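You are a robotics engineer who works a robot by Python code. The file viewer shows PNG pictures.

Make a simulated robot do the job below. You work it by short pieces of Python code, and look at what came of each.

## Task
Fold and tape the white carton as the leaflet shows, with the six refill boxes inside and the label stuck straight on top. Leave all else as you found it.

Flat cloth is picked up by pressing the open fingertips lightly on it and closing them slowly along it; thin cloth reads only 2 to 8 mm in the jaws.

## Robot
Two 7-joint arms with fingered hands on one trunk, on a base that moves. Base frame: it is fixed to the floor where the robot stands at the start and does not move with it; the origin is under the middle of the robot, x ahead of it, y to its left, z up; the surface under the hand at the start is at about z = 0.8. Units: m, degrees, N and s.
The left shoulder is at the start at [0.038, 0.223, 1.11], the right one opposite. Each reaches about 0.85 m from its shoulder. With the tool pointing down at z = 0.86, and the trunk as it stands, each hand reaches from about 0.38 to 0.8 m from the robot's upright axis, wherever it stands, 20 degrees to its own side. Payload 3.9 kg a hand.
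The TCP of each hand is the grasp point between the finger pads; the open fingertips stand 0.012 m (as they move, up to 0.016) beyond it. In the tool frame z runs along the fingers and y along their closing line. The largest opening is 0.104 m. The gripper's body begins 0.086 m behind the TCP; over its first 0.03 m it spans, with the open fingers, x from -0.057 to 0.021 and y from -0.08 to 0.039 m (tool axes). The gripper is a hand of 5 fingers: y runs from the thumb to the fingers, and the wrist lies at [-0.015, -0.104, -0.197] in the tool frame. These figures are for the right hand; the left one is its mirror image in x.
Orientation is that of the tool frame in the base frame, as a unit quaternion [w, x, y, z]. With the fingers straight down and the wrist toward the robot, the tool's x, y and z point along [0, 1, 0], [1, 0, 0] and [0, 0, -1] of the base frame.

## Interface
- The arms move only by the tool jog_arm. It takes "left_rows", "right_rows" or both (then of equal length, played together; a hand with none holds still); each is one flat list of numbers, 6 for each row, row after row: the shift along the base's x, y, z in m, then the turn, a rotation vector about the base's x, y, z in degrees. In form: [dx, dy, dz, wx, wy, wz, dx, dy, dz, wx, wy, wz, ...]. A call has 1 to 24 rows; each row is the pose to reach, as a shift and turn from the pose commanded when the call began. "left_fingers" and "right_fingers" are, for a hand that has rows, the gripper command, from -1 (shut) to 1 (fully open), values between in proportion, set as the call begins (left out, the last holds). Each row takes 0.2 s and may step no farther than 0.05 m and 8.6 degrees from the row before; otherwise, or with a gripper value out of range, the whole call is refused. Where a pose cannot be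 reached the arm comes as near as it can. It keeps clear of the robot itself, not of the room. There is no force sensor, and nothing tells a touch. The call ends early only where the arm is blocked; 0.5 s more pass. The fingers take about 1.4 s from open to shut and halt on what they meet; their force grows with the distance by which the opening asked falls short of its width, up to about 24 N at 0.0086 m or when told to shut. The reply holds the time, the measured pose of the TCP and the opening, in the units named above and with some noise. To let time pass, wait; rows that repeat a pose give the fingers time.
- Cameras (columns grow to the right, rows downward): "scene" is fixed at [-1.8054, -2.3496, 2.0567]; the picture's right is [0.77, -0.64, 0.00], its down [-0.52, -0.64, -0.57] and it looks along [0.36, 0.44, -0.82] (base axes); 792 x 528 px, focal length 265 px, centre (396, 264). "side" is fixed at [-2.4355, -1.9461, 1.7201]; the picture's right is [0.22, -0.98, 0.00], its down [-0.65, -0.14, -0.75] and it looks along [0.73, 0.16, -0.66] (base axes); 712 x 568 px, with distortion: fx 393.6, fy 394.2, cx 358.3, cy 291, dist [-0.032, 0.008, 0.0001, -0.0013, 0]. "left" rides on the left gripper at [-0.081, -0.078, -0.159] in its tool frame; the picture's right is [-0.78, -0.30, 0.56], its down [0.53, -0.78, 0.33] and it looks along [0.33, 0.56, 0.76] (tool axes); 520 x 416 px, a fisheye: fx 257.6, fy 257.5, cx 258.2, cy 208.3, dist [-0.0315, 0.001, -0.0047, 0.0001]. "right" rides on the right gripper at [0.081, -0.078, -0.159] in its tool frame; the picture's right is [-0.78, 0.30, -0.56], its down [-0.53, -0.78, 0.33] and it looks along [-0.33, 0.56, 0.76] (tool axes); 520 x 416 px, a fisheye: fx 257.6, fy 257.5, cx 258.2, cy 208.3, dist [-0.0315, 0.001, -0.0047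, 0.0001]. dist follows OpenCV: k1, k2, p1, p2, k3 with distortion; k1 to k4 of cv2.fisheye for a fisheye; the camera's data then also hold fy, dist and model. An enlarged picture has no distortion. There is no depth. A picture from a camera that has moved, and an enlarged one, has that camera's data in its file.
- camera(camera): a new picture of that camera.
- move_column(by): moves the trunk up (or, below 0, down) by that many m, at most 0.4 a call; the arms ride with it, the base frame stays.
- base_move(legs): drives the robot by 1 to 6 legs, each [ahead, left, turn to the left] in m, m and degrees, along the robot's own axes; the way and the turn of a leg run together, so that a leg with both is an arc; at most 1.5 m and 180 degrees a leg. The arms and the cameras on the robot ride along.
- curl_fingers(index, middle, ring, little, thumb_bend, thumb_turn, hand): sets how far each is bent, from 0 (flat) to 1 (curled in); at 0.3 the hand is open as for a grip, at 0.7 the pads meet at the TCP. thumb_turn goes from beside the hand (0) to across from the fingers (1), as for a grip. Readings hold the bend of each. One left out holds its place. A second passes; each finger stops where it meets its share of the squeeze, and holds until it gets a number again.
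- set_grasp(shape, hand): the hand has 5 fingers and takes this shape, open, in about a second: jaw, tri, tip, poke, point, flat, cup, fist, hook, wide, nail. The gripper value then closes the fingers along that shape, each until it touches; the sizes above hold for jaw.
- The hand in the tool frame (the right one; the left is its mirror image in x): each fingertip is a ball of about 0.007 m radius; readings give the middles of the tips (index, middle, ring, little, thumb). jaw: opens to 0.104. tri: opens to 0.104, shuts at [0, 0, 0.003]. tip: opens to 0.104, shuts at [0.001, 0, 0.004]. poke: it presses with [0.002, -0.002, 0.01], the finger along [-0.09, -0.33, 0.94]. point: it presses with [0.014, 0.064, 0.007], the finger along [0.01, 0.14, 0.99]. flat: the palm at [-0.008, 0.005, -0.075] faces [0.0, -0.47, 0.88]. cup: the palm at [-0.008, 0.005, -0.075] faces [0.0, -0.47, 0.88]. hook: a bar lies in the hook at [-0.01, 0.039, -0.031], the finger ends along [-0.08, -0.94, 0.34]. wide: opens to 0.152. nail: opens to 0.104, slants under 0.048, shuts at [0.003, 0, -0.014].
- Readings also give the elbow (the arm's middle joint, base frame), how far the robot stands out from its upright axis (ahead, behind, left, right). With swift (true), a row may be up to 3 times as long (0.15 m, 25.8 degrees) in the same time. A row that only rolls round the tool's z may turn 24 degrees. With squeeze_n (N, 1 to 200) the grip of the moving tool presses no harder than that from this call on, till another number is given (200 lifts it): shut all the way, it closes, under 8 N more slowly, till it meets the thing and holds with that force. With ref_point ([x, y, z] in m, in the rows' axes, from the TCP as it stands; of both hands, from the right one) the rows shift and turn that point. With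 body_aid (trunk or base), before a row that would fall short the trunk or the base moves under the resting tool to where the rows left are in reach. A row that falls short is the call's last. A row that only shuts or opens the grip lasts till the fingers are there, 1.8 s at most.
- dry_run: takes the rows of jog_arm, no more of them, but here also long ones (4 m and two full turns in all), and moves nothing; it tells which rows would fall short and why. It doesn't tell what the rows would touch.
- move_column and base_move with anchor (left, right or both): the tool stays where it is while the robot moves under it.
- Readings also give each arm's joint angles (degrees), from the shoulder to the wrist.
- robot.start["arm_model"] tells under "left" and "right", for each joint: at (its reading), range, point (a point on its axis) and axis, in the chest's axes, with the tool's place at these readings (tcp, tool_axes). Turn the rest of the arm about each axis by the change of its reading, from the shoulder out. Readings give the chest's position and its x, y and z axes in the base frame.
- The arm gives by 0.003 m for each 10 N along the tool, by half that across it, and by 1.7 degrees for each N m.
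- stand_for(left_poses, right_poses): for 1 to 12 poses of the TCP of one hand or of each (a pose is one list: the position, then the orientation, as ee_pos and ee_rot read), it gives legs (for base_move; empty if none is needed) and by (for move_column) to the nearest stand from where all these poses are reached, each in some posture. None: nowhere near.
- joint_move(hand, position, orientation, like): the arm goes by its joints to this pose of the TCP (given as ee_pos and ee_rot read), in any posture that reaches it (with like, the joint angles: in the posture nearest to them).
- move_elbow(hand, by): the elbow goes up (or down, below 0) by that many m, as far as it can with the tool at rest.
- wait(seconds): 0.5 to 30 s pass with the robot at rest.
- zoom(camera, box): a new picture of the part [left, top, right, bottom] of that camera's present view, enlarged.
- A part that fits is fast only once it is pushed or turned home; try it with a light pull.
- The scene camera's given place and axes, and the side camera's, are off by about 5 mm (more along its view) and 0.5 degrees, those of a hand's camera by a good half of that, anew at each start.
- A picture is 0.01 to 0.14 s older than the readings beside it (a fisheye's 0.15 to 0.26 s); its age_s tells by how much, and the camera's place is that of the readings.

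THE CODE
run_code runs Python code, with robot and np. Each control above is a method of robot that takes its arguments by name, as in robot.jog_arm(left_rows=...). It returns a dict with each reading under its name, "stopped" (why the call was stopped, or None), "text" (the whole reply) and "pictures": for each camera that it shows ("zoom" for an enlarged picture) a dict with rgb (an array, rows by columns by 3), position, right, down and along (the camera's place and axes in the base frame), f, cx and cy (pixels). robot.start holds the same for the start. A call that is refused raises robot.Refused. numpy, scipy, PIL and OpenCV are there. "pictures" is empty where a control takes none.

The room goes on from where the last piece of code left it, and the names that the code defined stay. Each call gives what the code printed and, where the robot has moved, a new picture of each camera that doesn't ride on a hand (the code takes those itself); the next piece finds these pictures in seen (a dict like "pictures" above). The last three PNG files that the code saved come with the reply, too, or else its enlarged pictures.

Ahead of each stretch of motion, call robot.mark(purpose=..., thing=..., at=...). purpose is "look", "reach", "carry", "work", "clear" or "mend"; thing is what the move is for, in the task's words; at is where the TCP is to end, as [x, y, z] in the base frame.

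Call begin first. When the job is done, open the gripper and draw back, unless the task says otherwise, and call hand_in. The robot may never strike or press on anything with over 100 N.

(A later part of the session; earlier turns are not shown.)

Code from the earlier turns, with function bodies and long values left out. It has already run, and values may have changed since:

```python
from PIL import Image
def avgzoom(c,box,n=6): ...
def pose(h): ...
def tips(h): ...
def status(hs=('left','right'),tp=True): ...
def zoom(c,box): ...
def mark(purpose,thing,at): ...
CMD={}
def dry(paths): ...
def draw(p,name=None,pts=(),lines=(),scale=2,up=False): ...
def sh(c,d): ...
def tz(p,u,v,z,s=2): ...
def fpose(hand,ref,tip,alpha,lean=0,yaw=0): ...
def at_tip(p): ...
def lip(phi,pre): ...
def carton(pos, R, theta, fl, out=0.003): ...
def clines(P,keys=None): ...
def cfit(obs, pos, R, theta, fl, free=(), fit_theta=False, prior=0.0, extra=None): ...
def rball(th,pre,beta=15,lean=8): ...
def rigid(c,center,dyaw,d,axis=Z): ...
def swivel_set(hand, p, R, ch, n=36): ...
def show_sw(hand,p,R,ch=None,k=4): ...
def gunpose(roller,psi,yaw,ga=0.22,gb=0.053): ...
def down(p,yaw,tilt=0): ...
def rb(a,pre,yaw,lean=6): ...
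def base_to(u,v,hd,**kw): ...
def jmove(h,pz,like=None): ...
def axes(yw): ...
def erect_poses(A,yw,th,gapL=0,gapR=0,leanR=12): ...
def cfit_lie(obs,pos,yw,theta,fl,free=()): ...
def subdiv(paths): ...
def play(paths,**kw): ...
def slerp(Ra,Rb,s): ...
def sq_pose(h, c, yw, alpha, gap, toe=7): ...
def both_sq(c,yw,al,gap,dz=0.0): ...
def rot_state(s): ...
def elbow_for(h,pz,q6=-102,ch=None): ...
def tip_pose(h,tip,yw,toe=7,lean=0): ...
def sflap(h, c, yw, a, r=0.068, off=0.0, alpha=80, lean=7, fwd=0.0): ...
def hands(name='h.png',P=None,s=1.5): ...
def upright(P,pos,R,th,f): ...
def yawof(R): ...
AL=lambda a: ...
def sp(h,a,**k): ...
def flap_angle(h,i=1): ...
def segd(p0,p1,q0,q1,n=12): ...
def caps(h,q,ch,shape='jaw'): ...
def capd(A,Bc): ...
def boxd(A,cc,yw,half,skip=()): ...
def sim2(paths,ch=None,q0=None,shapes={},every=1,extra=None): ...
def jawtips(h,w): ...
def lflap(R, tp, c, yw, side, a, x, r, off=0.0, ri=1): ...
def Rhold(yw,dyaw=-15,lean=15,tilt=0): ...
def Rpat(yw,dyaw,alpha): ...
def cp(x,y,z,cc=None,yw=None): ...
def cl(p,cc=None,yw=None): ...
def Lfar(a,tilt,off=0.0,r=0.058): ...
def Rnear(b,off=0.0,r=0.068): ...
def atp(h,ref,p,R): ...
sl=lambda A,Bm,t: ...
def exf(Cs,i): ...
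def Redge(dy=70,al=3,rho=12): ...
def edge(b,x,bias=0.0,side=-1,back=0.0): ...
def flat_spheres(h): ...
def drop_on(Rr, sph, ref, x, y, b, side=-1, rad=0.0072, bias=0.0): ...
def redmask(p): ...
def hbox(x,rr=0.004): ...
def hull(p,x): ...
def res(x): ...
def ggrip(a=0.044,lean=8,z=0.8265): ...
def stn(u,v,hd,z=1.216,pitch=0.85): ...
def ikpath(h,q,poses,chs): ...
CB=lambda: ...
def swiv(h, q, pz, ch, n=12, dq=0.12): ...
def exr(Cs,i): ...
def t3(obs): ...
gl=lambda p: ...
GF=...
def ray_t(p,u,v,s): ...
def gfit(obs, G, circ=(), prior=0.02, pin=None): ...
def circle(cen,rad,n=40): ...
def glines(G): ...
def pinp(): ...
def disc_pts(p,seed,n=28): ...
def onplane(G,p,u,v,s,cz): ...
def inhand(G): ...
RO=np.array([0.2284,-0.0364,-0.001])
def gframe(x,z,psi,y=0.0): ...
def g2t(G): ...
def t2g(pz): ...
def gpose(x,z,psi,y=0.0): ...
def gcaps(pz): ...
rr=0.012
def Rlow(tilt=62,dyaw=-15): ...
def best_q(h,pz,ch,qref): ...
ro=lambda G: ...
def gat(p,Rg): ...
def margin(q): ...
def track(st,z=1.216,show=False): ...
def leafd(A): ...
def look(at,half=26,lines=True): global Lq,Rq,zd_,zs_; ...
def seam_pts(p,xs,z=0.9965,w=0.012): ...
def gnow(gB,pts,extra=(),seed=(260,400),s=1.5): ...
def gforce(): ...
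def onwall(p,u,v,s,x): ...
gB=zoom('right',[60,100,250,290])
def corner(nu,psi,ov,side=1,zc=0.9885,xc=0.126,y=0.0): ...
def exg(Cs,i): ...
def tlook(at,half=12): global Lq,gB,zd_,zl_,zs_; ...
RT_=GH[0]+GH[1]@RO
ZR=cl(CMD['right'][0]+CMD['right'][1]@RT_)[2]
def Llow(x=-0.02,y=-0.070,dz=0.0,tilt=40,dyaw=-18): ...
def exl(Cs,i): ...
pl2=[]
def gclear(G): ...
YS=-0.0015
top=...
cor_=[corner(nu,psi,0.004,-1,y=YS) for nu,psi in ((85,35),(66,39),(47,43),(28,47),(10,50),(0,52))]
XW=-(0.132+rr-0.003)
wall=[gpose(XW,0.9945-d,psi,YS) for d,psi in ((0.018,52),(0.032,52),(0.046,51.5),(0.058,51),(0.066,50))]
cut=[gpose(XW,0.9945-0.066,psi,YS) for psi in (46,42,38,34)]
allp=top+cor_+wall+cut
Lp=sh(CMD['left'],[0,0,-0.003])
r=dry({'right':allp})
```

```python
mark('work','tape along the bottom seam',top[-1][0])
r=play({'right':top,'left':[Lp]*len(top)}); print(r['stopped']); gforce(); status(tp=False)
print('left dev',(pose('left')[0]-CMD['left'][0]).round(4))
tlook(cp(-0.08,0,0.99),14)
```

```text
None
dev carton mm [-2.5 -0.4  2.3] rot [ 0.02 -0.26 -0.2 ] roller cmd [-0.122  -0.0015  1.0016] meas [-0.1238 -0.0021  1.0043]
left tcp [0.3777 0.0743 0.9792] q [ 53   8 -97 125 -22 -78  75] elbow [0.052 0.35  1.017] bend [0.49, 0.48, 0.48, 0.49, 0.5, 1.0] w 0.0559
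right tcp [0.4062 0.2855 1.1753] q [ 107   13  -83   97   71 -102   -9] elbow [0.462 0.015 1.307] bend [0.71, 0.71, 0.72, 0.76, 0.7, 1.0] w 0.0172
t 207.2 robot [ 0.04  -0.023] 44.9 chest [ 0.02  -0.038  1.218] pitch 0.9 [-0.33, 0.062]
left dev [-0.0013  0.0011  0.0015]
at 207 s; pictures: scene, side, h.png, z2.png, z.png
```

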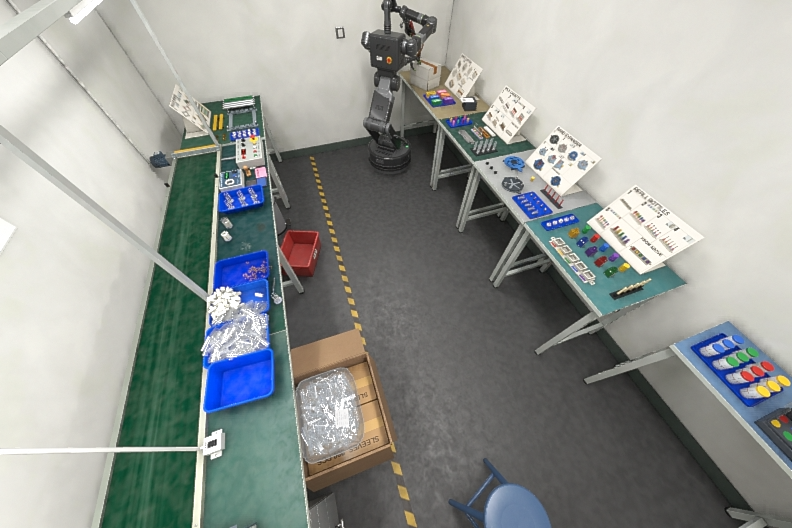

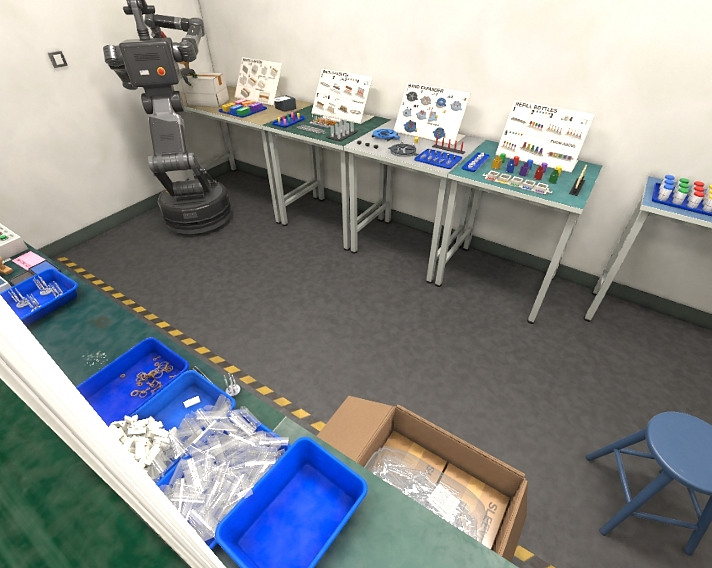

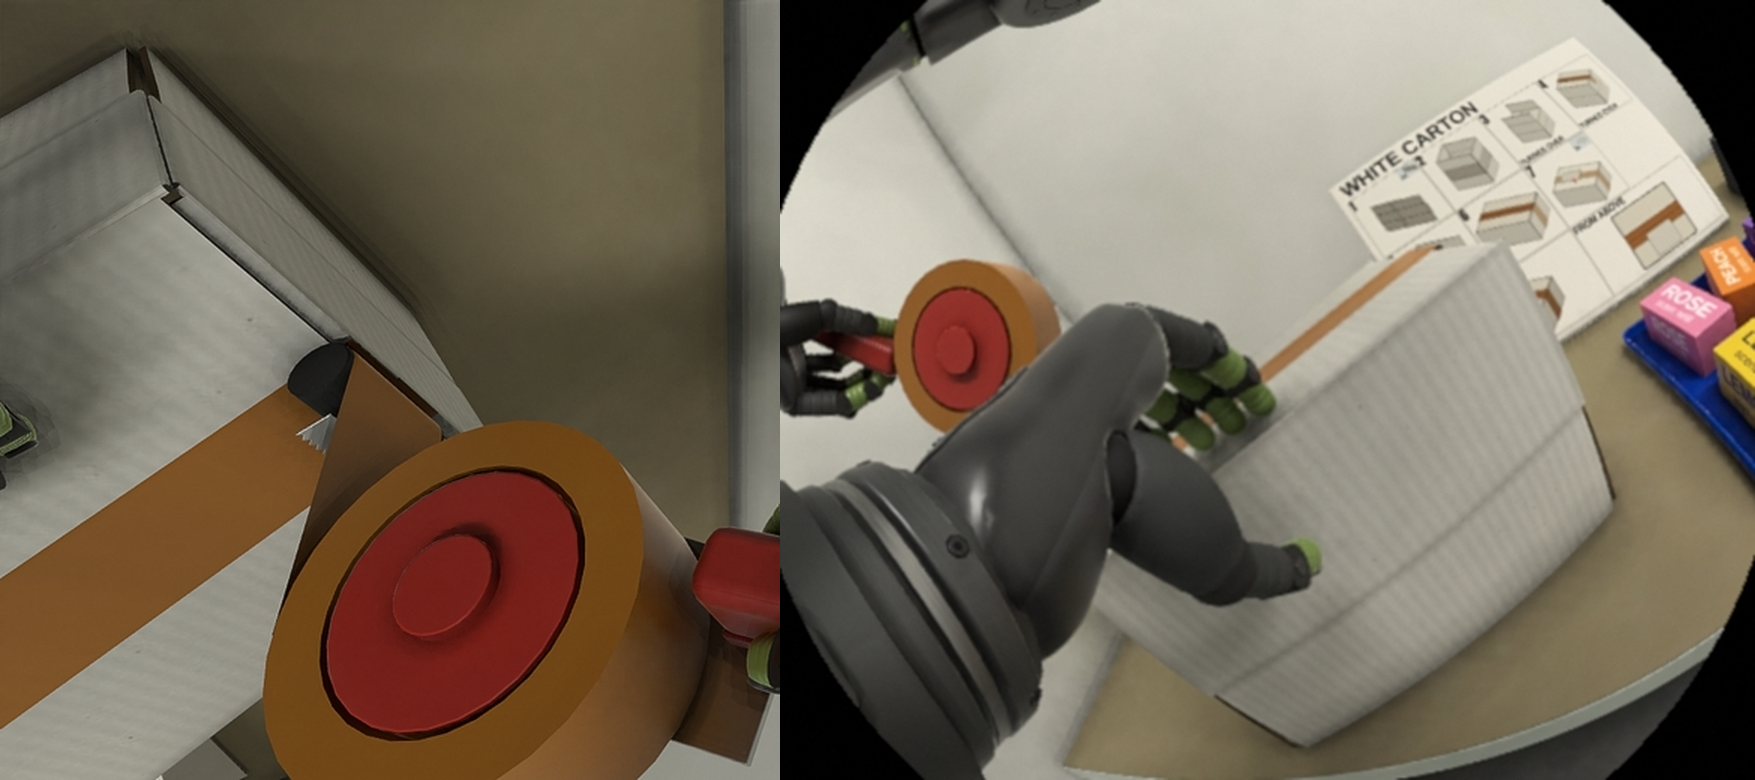

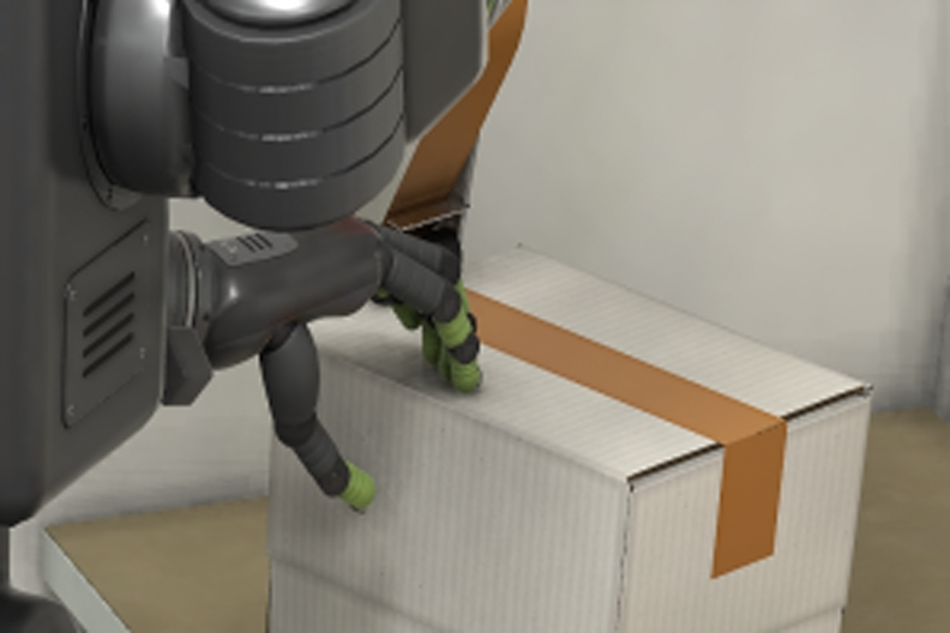

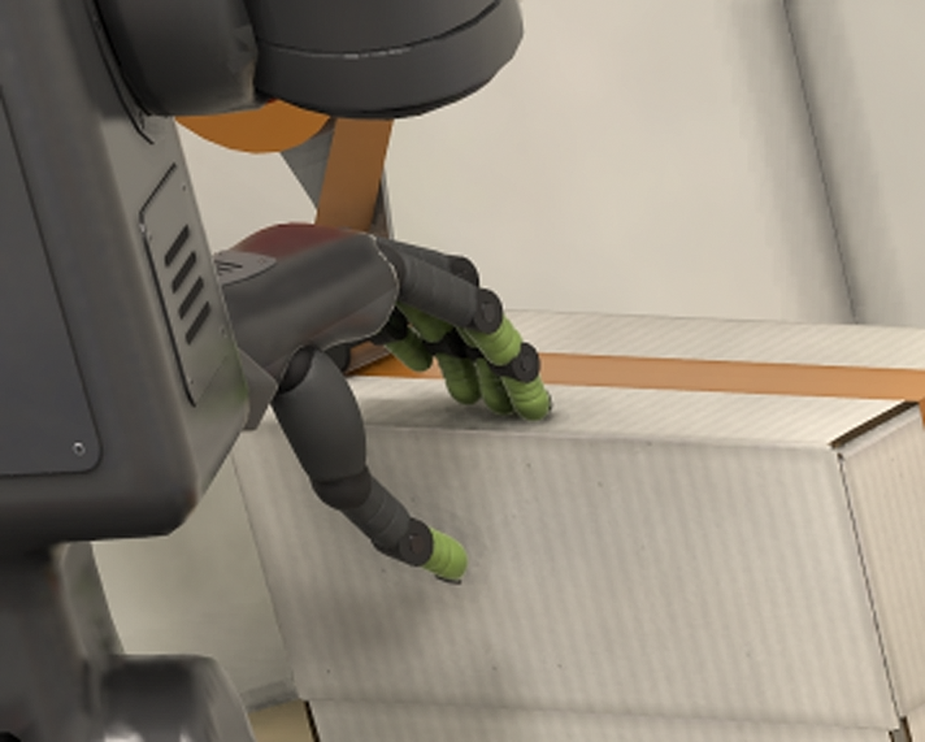

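```python
im=draw(gB,scale=1.5); 
a_=Image.fromarray(im[320:470,270:420]).resize((750,750),Image.LANCZOS); b_=Image.fromarray(im[150:300,110:260]).resize((750,750),Image.LANCZOS)
Image.fromarray(np.hstack([np.array(a_),np.array(b_)])).save('a.png')
Gp=gnow(gB,{'rol':(319,372),'bt':(295,433),'br':(329,413),'hub':(442,584),'pc':(747,763)})
draw(gB,'b.png',lines=glines(Gp)+[np.array([cp(-0.132,-0.092,0.9885),cp(-0.132,0.092,0.9885),cp(-0.132,0.092,0.80),cp(-0.132,-0.092,0.80),cp(-0.132,-0.092,0.9885)]),np.array([cp(0,-0.092,0.9945),cp(-0.129,-0.092,0.9945),cp(-0.129,0.092,0.9945)])],scale=2)
```

```text
res [0.7 0.6 0.4 0.5 0.4] [ 0.4 -0.2 -0.1 -0.1  0.7  0.2 -0.  -0.1  0.1  0.   0.2  0.3  0.4 -0.6 -0.2 -0.2 -0.2]
turn in hand [-0.8 -0.5  0.8] roller [-0.1216 -0.0013  1.005 ] axes [[0.553, -0.011, -0.833], [0.833, 0.011, 0.553], [0.003, -1.0, 0.015]]
at 207 s; pictures: a.png, b.png
```

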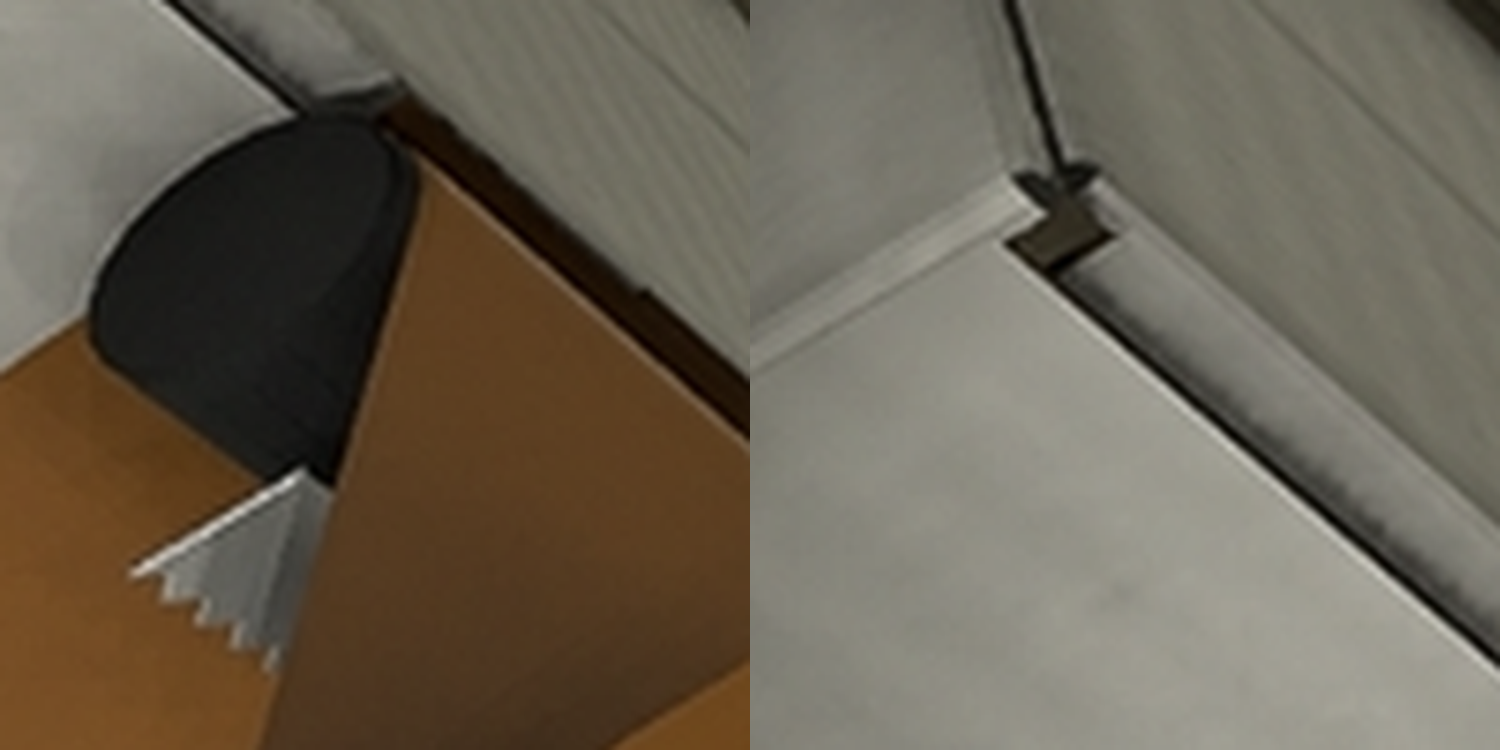

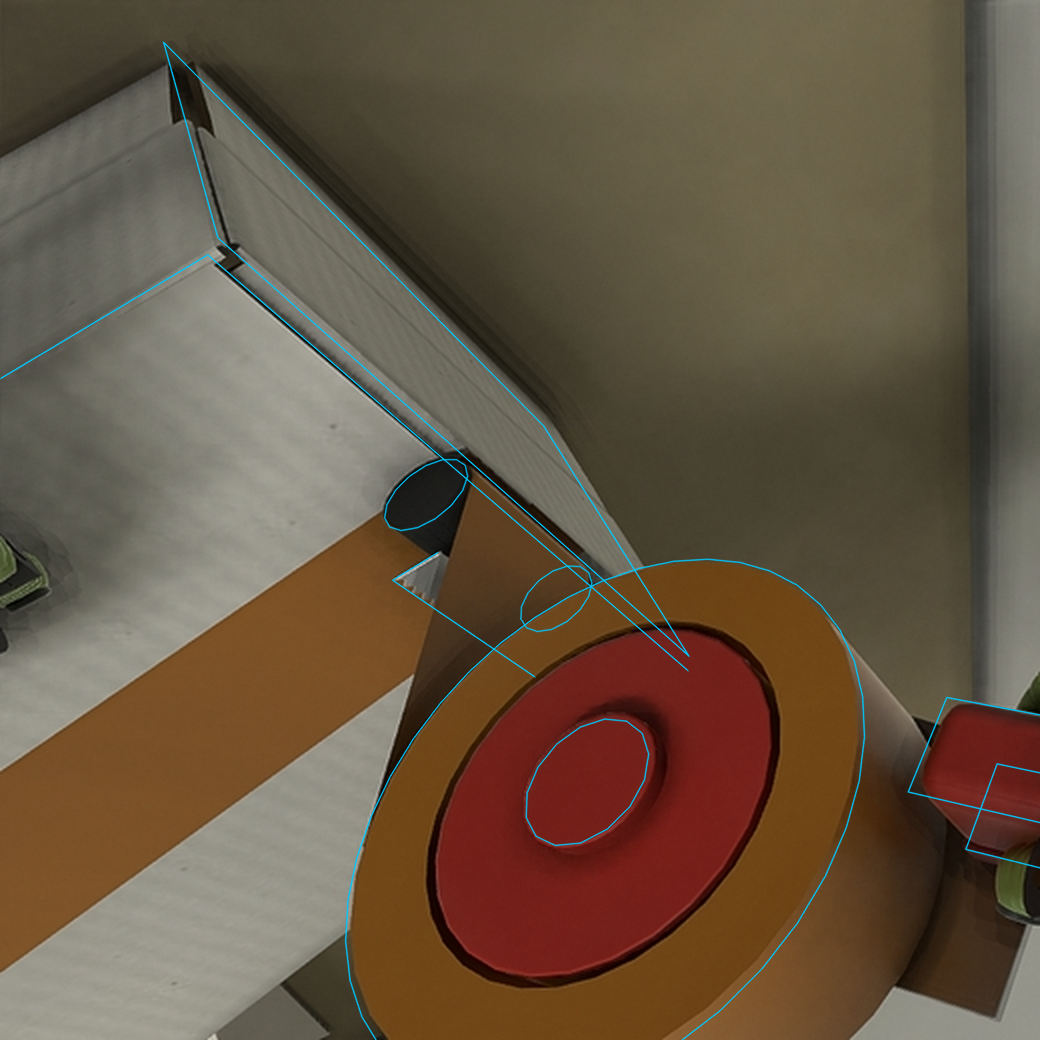

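```python
GH=inhand(Gp); RT_=GH[0]+GH[1]@RO
cor_=[corner(nu,psi,ov,-1,xc=0.127,y=-0.001) for nu,psi,ov in ((88,35.5,0.0045),(68,39.5,0.004),(48,43.5,0.0035),(28,47.5,0.0035),(10,50.5,0.004),(0,52.5,0.0045))]
XW=-(0.133+rr-0.0045)
w1=[gpose(XW,0.9945-d,psi,-0.001) for d,psi in ((0.014,53),(0.022,53))]
p_=cor_+w1
mark('work','tape round the left edge',p_[-1][0])
r=play({'right':p_,'left':[sh(Lp,[0,0,-0.002])]*len(p_)}); print(r['stopped']); gforce(); status(tp=False)
print('left dev',(pose('left')[0]-CMD['left'][0]).round(4))
tlook(cp(-0.08,0,0.99),14)
```

```text
None
dev carton mm [-0.2  0.7  0.8] rot [-0.31  0.31 -0.1 ] roller cmd [-0.1405 -0.001   0.9725] meas [-0.1415 -0.0013  0.9726]
left tcp [0.3783 0.0742 0.979 ] q [ 53   8 -97 125 -22 -78  75] elbow [0.053 0.347 1.016] bend [0.49, 0.48, 0.48, 0.49, 0.5, 1.0] w 0.0557
right tcp [0.3779 0.3506 1.1063] q [ 104   -9  -96   69   71 -103  -20] elbow [0.377 0.106 1.284] bend [0.7, 0.7, 0.72, 0.77, 0.7, 1.0] w 0.0173
t 209.3 robot [ 0.04  -0.023] 45.0 chest [ 0.021 -0.038  1.215] pitch 0.9 [-0.33, 0.062]
left dev [-0.0008  0.001   0.0033]
at 209 s; pictures: scene, side, h.png, z2.png, z.png
```

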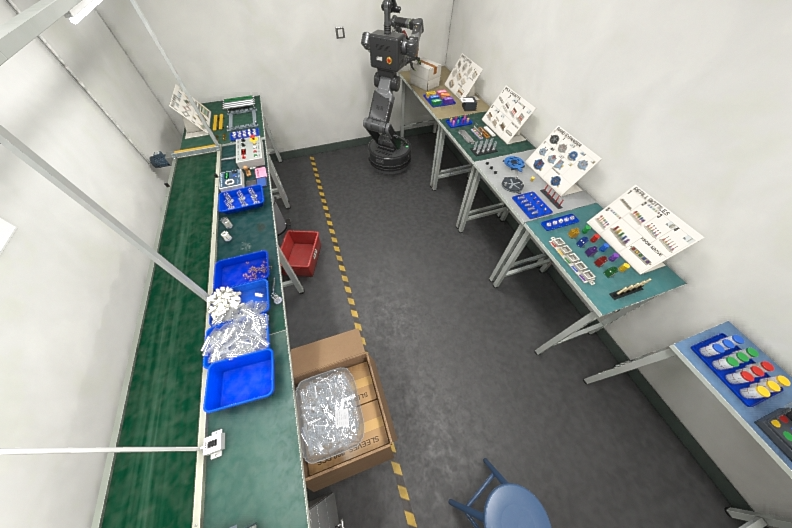

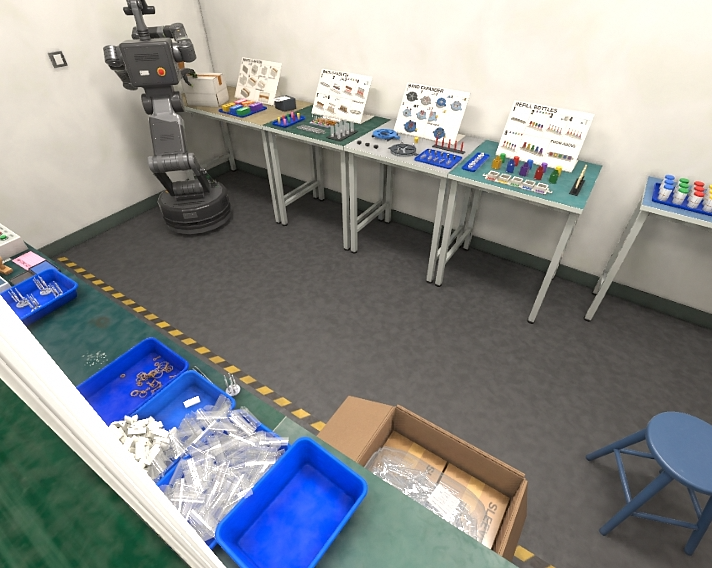

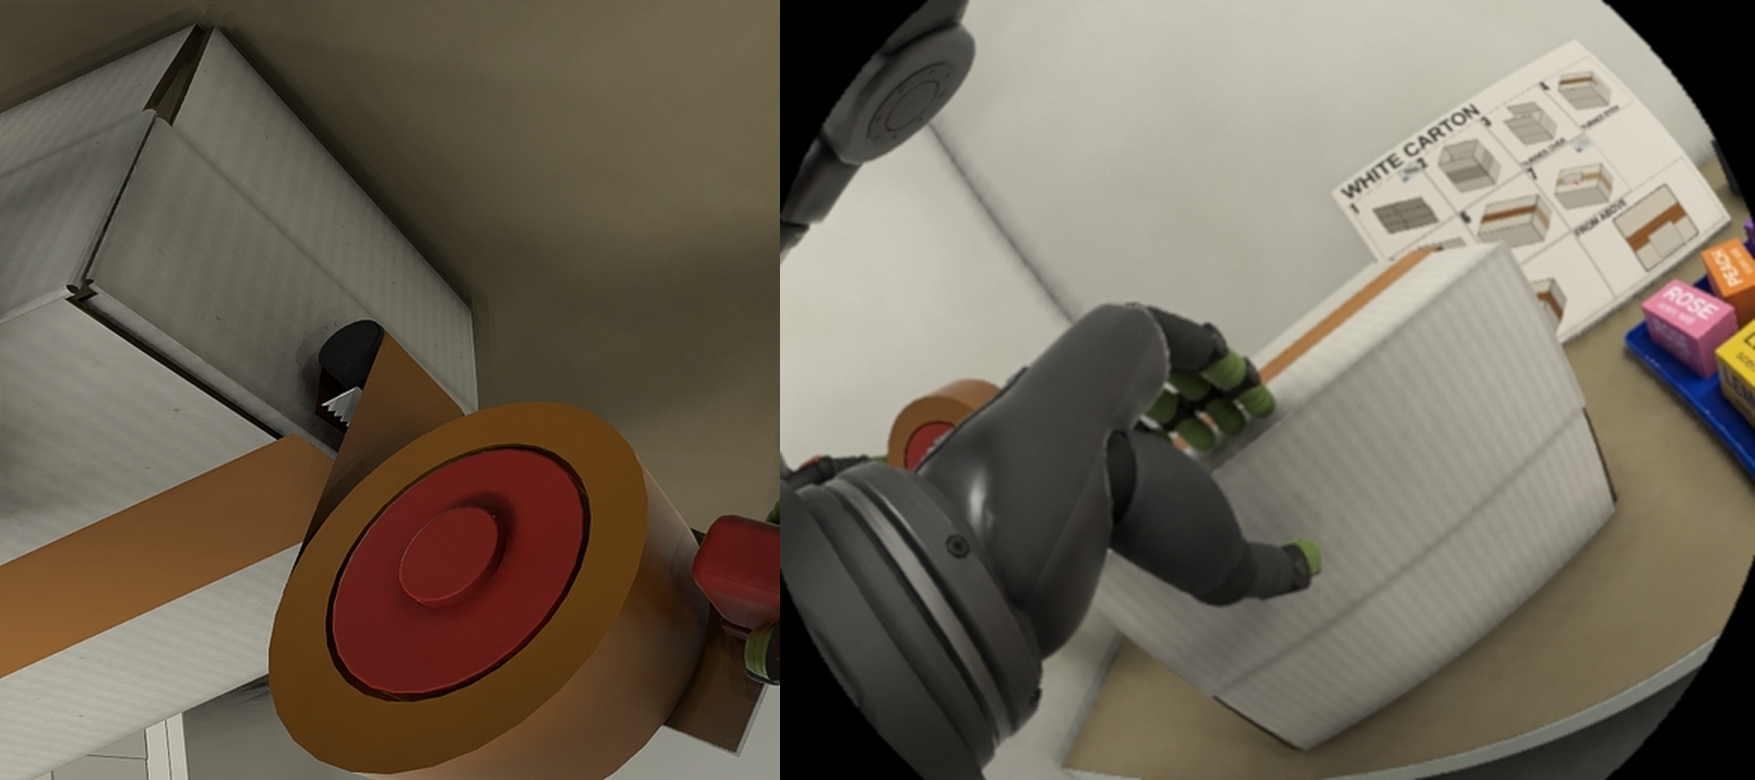

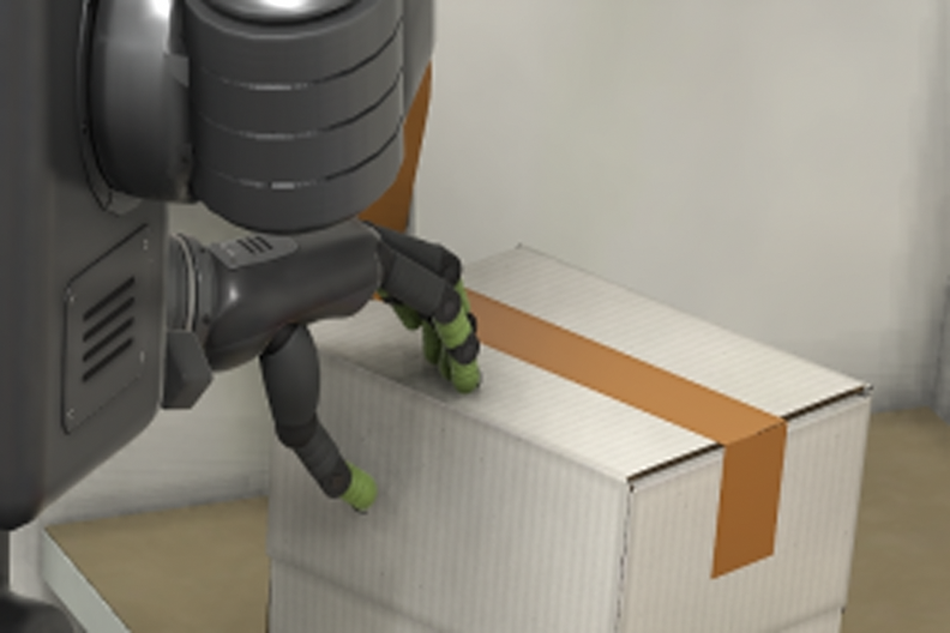

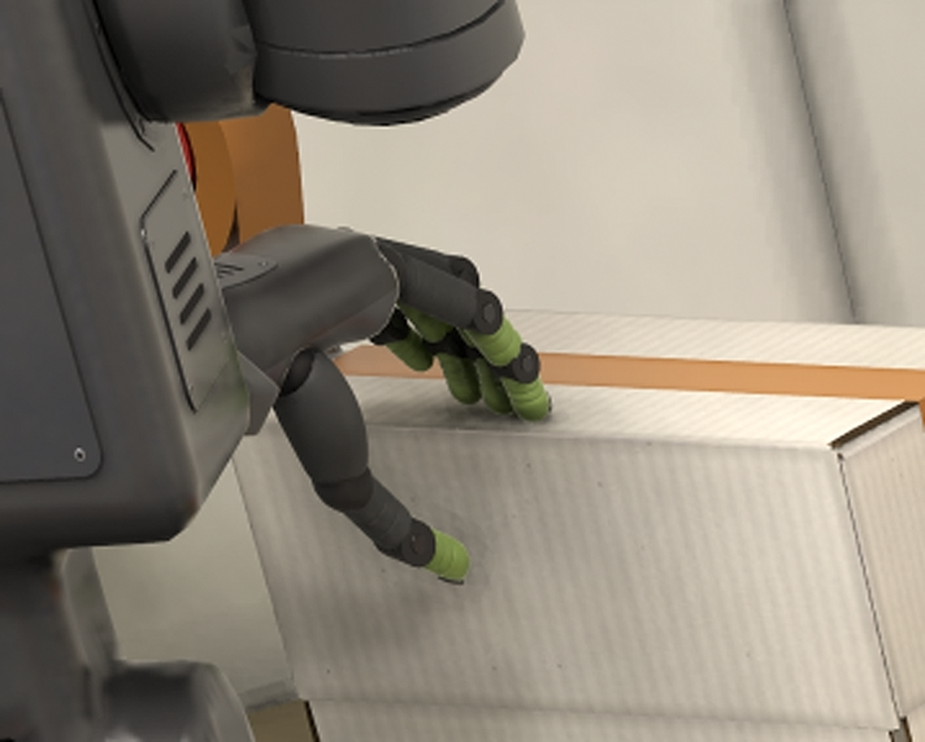

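```python
zq=zoom('right',[118,168,168,218])
im=np.asarray(zq['rgb']).astype(float); im=np.clip((im/255)**0.55*255,0,255).astype(np.uint8)
Image.fromarray(im).resize((1040,1040),Image.LANCZOS).save('a.png')
Gp=gnow(gB,{'rol':(349,347),'bt':(322,406),'br':(355,387),'hub':(449,553),'pc':(741,753)},seed=(260,385))
print(gclear(Gp))
draw(gB,'b.png',lines=glines(Gp)+[np.array([cp(-0.132,-0.092,0.9885),cp(-0.132,0.092,0.9885),cp(-0.132,0.092,0.80),cp(-0.132,-0.092,0.80),cp(-0.132,-0.092,0.9885)]),np.array([cp(0,-0.092,0.9945),cp(-0.129,-0.092,0.9945),cp(-0.129,0.092,0.9945)])],scale=2)
```

```text
res [0.3 0.3 0.3 0.8 0.6] [-0.1  0.3  0.1  0.3 -0.2  0.2  0.2 -0.2 -0.6 -0.1  0.1  0.4 -0.3 -0.3 -0.3 -0.5 -0.2]
turn in hand [ 2.1  1.2 -3.1] roller [-0.1523  0.0007  0.9625] axes [[0.762, 0.017, -0.648], [0.648, -0.033, 0.761], [-0.009, -0.999, -0.036]]
{'roll': np.float64(0.0467), 'blade': np.float64(0.0125), 'bz': np.float64(0.0054), 'roller': np.float64(0.0083)}
at 209 s; pictures: a.png, b.png
```

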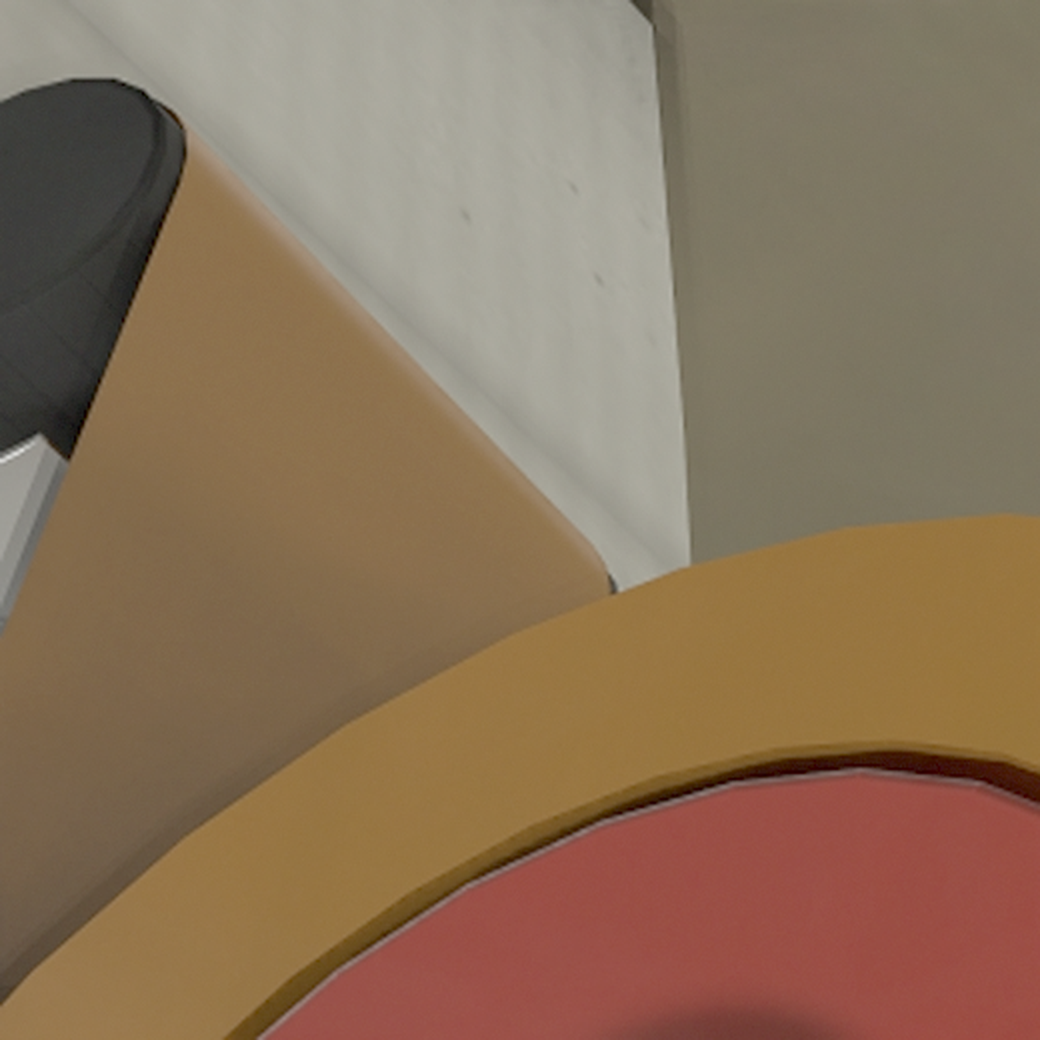

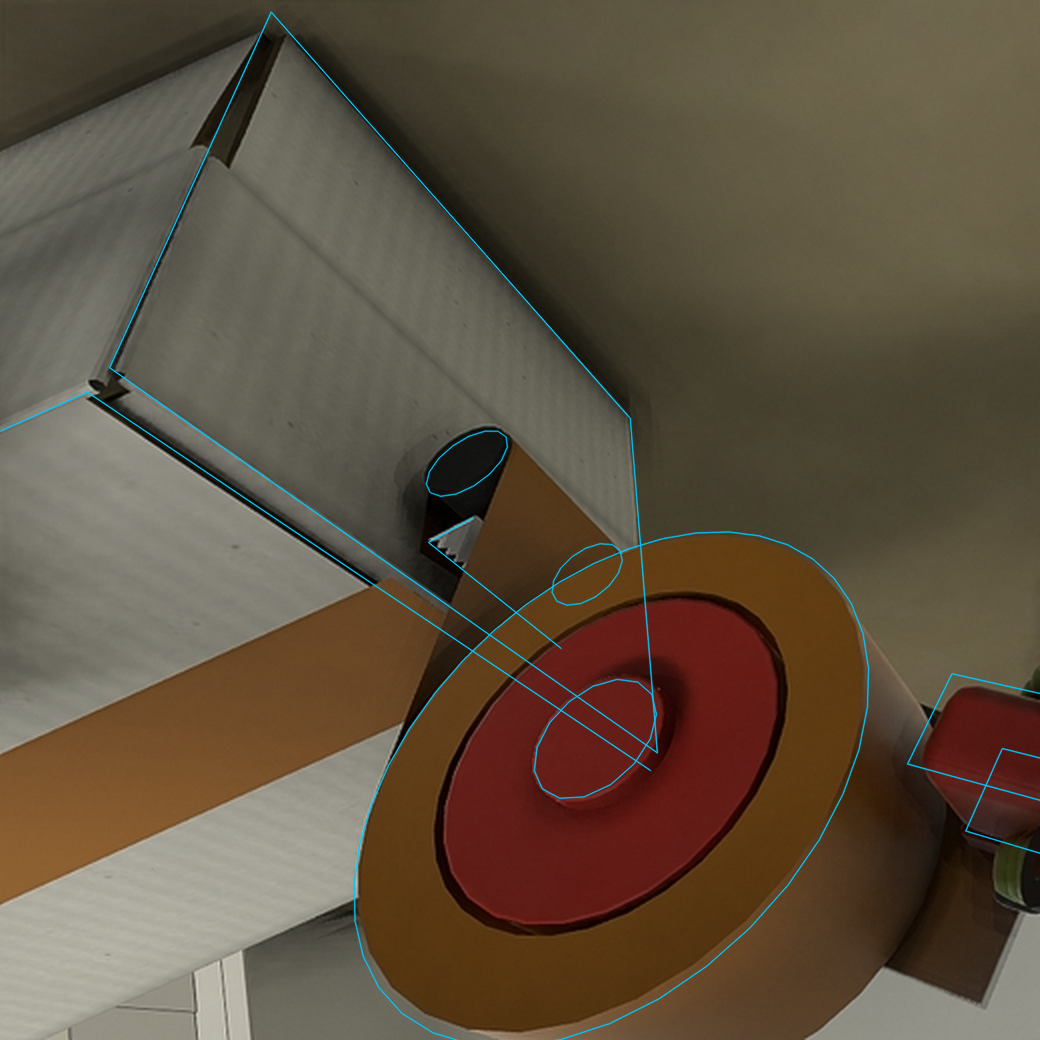

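```python
zq=avgzoom('right',[92,165,137,210],4)
im=np.asarray(zq['rgb']).astype(float); im=np.clip((im/255)**0.5*255,0,255).astype(np.uint8)
Image.fromarray(im).resize((1040,1040),Image.LANCZOS).save('a.png')
```

```text
at 209 s; pictures: a.png
```

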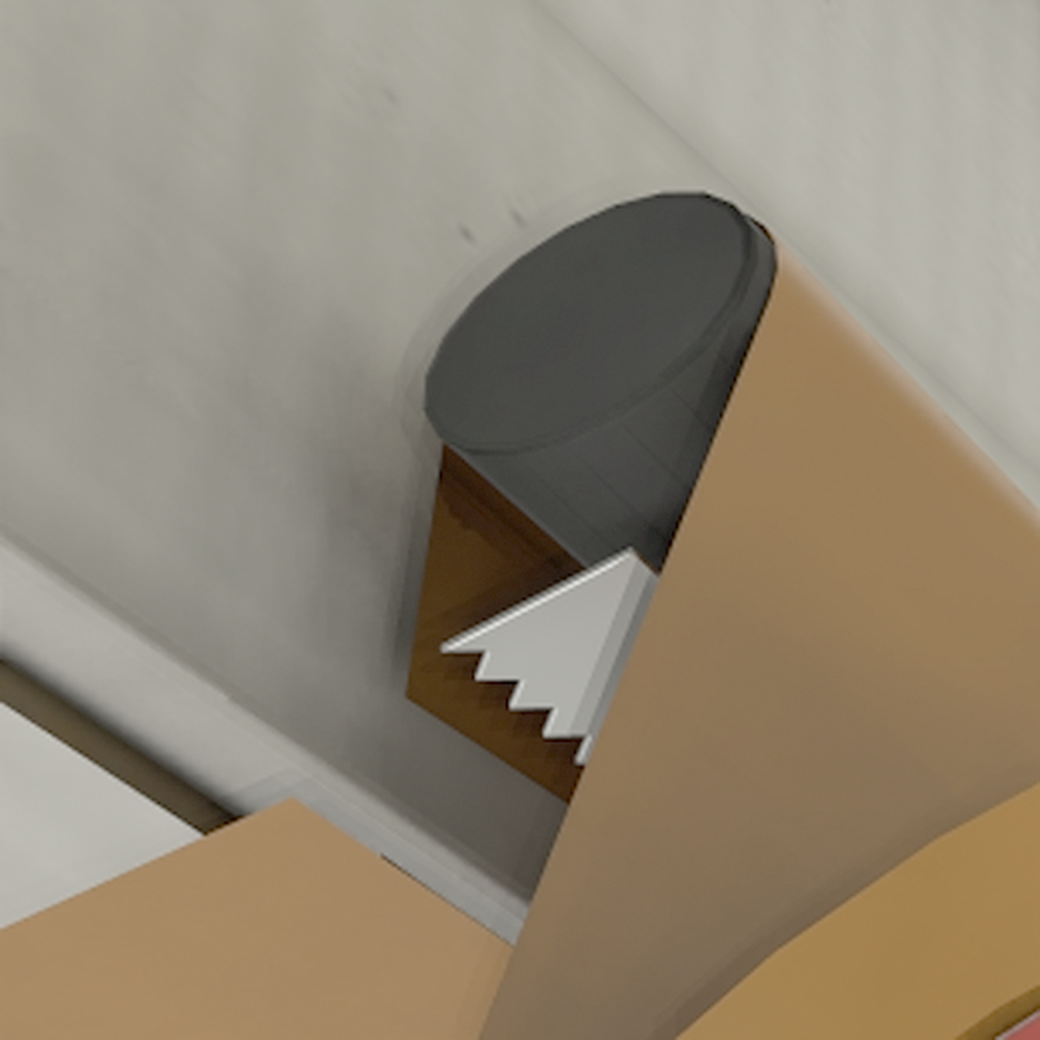

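```python
GH_up=GH; GH=inhand(Gp); RT_=GH[0]+GH[1]@RO; GH_dn=GH
print([j['range'] for j in robot.start['arm_model']['right']['joints']] if 'joints' in robot.start['arm_model']['right'] else robot.start['arm_model']['right'])
XW=-(0.133+rr-0.005)
tst=[gpose(XW,0.9945-0.02,psi,-0.001) for psi in (50,55,60,65,70,75,80)]+[gpose(XW,0.9945-d,70,-0.001) for d in (0.02,0.04,0.06,0.08)]
def gv(pz):
    C=gcaps(pz); G=t2g(pz); tail=G[0]+G[1]@np.array([-0.064,0,0]); return round(tail[1]+0.02,3)
sim2({'right':tst},extra=lambda Cs,i:(capd(Cs['left'],gcaps(tst[i])),'maxv %.3f'%max(max(a[0][1],a[1][1])+a[2] for a in Cs['right'].values()),gv(tst[i])))
r=dry({'right':tst})
```

```text
{'at': [82.99, 41.37, -53.86, 109.01, -123.69, 99.45, -126.95], 'range': [[-66.0, 170.0], [-23.0, 147.0], [-147.0, 147.0], [2.0, 144.0], [-164.0, 164.0], [-115.0, 115.0], [-172.0, 172.0]], 'point': [[0.0383, -0.1536, 0.0005], [0.0383, -0.2231, 0.0005], [0.1115, -0.2881, -0.0084], [0.2944, -0.4275, -0.0187], [0.3439, -0.3598, 0.0335], [0.4108, -0.1977, 0.1409], [0.448, -0.1977, 0.1004]], 'axis': [[0.0, -1.0, -0.0001], [-0.1205, 0.0001, -0.9927], [0.745, -0.6609, -0.0905], [-0.2896, -0.4427, 0.8486], [0.3255, 0.7882, 0.5222], [-0.5883, 0.6012, -0.5408], [0.6768, 0.0001, -0.7362]], 'slides': [False, False, False, False, False, False, False], 'tcp': [0.534, -0.1827, -0.0452], 'tool_axes': [[0.0, 1.0, 0.0001], [0.9952, 0.0, 0.0975], [0.0975, 0.0001, -0.9952]]}
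0 r [ 105   -7  -95   70   73 -104  -22] e0.000 el[0.38 0.1  1.29]  | 0.121 cam-upper ((np.float64(0.089), 'fing', 'neck'), 'maxv 0.430', np.float64(0.428))
1 r [ 103  -12  -97   62   73 -105  -26] e0.000 el[0.36 0.11 1.28]  | 0.116 cam-upper ((np.float64(0.091), 'fing', 'neck'), 'maxv 0.442', np.float64(0.445))
2 r [ 101  -18 -100   53   72 -106  -32] e0.000 el[0.33 0.13 1.27]  | 0.109 cam-upper ((np.float64(0.092), 'fing', 'neck'), 'maxv 0.456', np.float64(0.46))
3 r [  98  -23 -101   43   69 -107  -38] e0.011 el[0.31 0.14 1.25]  | 0.095 wrist-upper ((np.float64(0.094), 'fing', 'neck'), 'maxv 0.477', np.float64(0.473))
4 r [  92  -23  -97   32   57 -110  -46] e0.074 el[0.31 0.14 1.22]  | 0.069 palm-elbow ((np.float64(0.095), 'fing', 'neck'), 'maxv 0.489', np.float64(0.485))
5 r [  87  -23  -94   26   48 -112  -50] e0.149 el[0.31 0.14 1.19]  | 0.048 palm-elbow ((np.float64(0.096), 'fing', 'neck'), 'maxv 0.490', np.float64(0.495))
6 r [  83  -23  -96   10   43 -109  -58] e0.156 el[0.31 0.14 1.17]  | 0.030 palm-elbow ((np.float64(0.098), 'fing', 'neck'), 'maxv 0.476', np.float64(0.503))
7 r [  89  -23  -89   32   48 -112  -47] e0.073 el[0.31 0.14 1.2 ]  | 0.059 palm-elbow ((np.float64(0.095), 'fing', 'neck'), 'maxv 0.489', np.float64(0.485))
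8 r [  87  -23  -90   31   47 -111  -47] e0.076 el[0.31 0.14 1.19]  | 0.047 palm-elbow ((np.float64(0.1), 'fing', 'neck'), 'maxv 0.489', np.float64(0.485))
9 r [  84  -23  -91   30   45 -109  -46] e0.080 el[0.31 0.14 1.18]  | 0.036 palm-elbow ((np.float64(0.107), 'fing', 'neck'), 'maxv 0.487', np.float64(0.485))
10 r [  82  -23  -91   29   43 -108  -46] e0.086 el[0.31 0.14 1.17]  | 0.024 palm-elbow ((np.float64(0.116), 'fing', 'neck'), 'maxv 0.486', np.float64(0.485))
dry: right hand would fall short: row 5, 6, 7, 8, 9, 10, 11 (row 5: joint 2 at its end (1 is at the shoulder); short by 0.017 m and 5.0 degrees; no clear posture reaches the last pose from here; it does with the base 0.1 m ahead and 0.0 to the left; it does with the tool turned by [7.0, 4.0, 13.0] degrees about the base axes; with body_aid the robot looks for a place from which the rows are in reach)
at 209 s; pictures: scene, side
```

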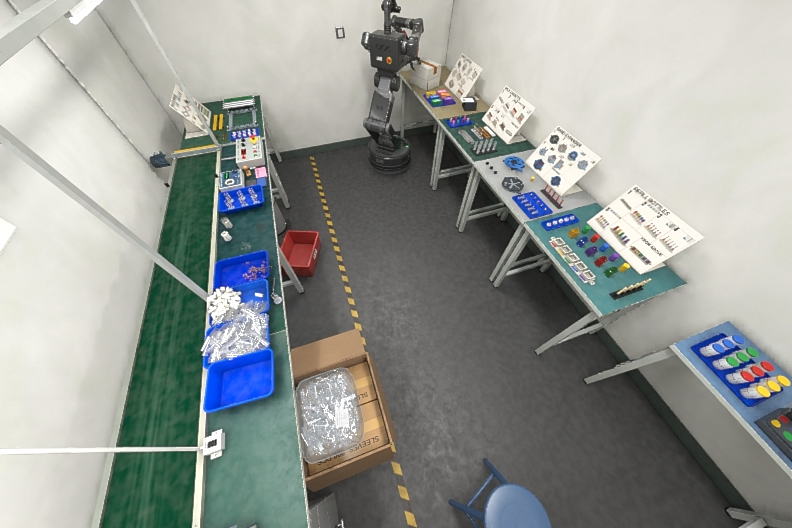

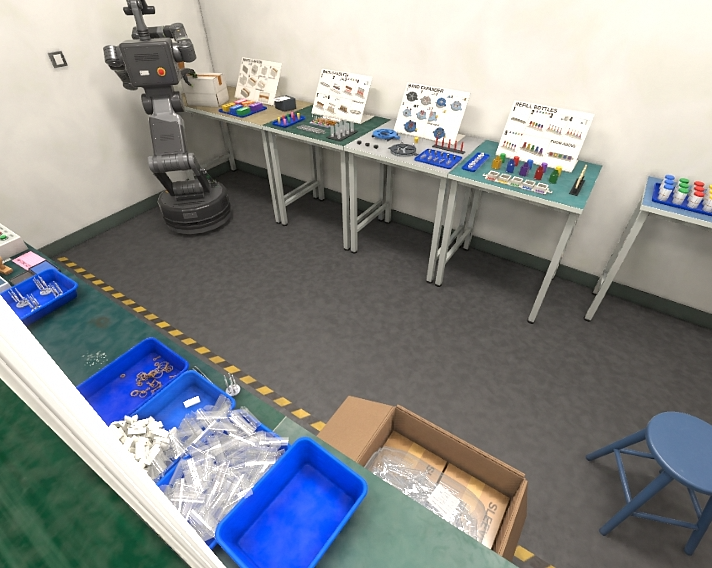

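```python
Y1=-0.001
back=[gpose(x,z_,psi,Y1) for x,z_,psi in ((-0.155,0.98,46),(-0.153,1.0,39),(-0.143,1.013,31),(-0.128,1.019,23),(-0.115,1.020,15),(-0.105,1.017,7),(-0.10,1.011,1),(-0.099,1.005,-1),(-0.099,1.001,-1))]
crn=[gpose(-0.108,1.001,-1,Y1),gpose(-0.119,1.001,0,Y1)]+[corner(nu,psi,ov,-1,zc=0.987,xc=0.127,y=Y1) for nu,psi,ov in ((90,3,0.004),(80,9.5,0.004),(70,16.5,0.004),(60,23.5,0.0042),(50,30.5,0.0045),(40,37.5,0.005),(30,44.5,0.0055),(20,51,0.006),(10,57,0.0068),(0,61,0.0075))]
XW=-(0.145-0.008)
wl=[gpose(XW,0.9945-d,62,Y1) for d in (0.014,0.022)]
allp=back+crn+wl
sim2({'right':allp},every=2,extra=lambda Cs,i:(capd(Cs['left'],gcaps(allp[i])),'maxv %.3f'%max(max(a[0][1],a[1][1])+a[2] for a in Cs['right'].values()),gclear(t2g(allp[i]))['roller']))
mark('mend','overlap the tape at the left edge',back[-1][0])
r=play({'right':back}); print(r['stopped']); gforce(); status(tp=False)
tlook(cp(-0.08,0,0.99),14)
```

```text
0 r [ 106   -6  -93   71   73 -103  -21] e0.000 el[0.39 0.09 1.3 ]  | 0.124 cam-upper ((np.float64(0.097), 'palm', 'roll'), 'maxv 0.433', np.float64(0.011))
2 r [ 110   11  -84   92   74 -100  -12] e0.000 el[0.45 0.02 1.32]  | 0.137 cam-upper ((np.float64(0.082), 'palm', 'roll'), 'maxv 0.374', np.float64(0.0095))
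4 r [108  33 -76 114  75 -94  -5] e0.000 el[ 0.51 -0.09  1.31]  | 0.141 cam-upper ((np.float64(0.059), 'palm', 'roll'), 'maxv 0.288', np.float64(0.0135))
6 r [102  52 -69 128  74 -83  -3] e0.000 el[ 0.53 -0.19  1.26]  | 0.141 cam-upper ((np.float64(0.041), 'fing', 'roll'), 'maxv 0.225', np.float64(0.0045))
8 r [100  56 -69 131  72 -80  -2] e0.000 el[ 0.53 -0.21  1.25]  | 0.141 cam-upper ((np.float64(0.034), 'fing', 'roll'), 'maxv 0.217', np.float64(-0.0055))
10 r [101  50 -70 128  70 -82   0] e0.000 el[ 0.53 -0.18  1.26]  | 0.141 cam-upper ((np.float64(0.036), 'fing', 'roll'), 'maxv 0.239', np.float64(-0.0055))
12 r [105  37 -75 119  71 -90  -2] e0.000 el[ 0.52 -0.11  1.29]  | 0.141 cam-upper ((np.float64(0.049), 'fing', 'roll'), 'maxv 0.280', np.float64(-0.0057))
14 r [108  21 -81 104  73 -97  -7] e0.000 el[ 0.49 -0.03  1.31]  | 0.139 cam-upper ((np.float64(0.063), 'palm', 'roll'), 'maxv 0.338', np.float64(-0.0072))
16 r [ 108    6  -87   87   74 -102  -14] e0.000 el[0.44 0.04 1.31]  | 0.133 cam-upper ((np.float64(0.079), 'palm', 'roll'), 'maxv 0.390', np.float64(-0.007))
18 r [ 106   -8  -94   68   74 -105  -24] e0.000 el[0.38 0.1  1.3 ]  | 0.123 cam-upper ((np.float64(0.086), 'fing', 'neck'), 'maxv 0.431', np.float64(-0.0057))
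20 r [ 102  -19 -100   52   73 -107  -33] e0.000 el[0.33 0.13 1.27]  | 0.110 cam-upper ((np.float64(0.089), 'fing', 'neck'), 'maxv 0.458', np.float64(-0.0065))
22 r [ 101  -20 -102   51   72 -106  -33] e0.000 el[0.32 0.13 1.26]  | 0.106 cam-upper ((np.float64(0.091), 'fing', 'neck'), 'maxv 0.462', np.float64(-0.007))
None
dev carton mm [ 0.6 -0.3  3.7] rot [ 0.37  0.28 -0.01] roller cmd [-0.099 -0.001  1.001] meas [-0.0993 -0.0001  1.0048]
left tcp [0.3771 0.0751 0.9799] q [ 53   8 -97 125 -22 -78  75] elbow [0.053 0.35  1.012] bend [0.48, 0.48, 0.48, 0.49, 0.5, 1.0] w 0.0558
right tcp [0.46   0.1572 1.1915] q [103  56 -71 131  73 -79  -2] elbow [ 0.527 -0.213  1.262] bend [0.7, 0.7, 0.72, 0.77, 0.7, 1.0] w 0.0174
t 211.7 robot [ 0.04  -0.023] 44.9 chest [ 0.02  -0.038  1.215] pitch 0.9 [-0.33, 0.062]
at 212 s; pictures: scene, side, h.png, z2.png, z.png
```

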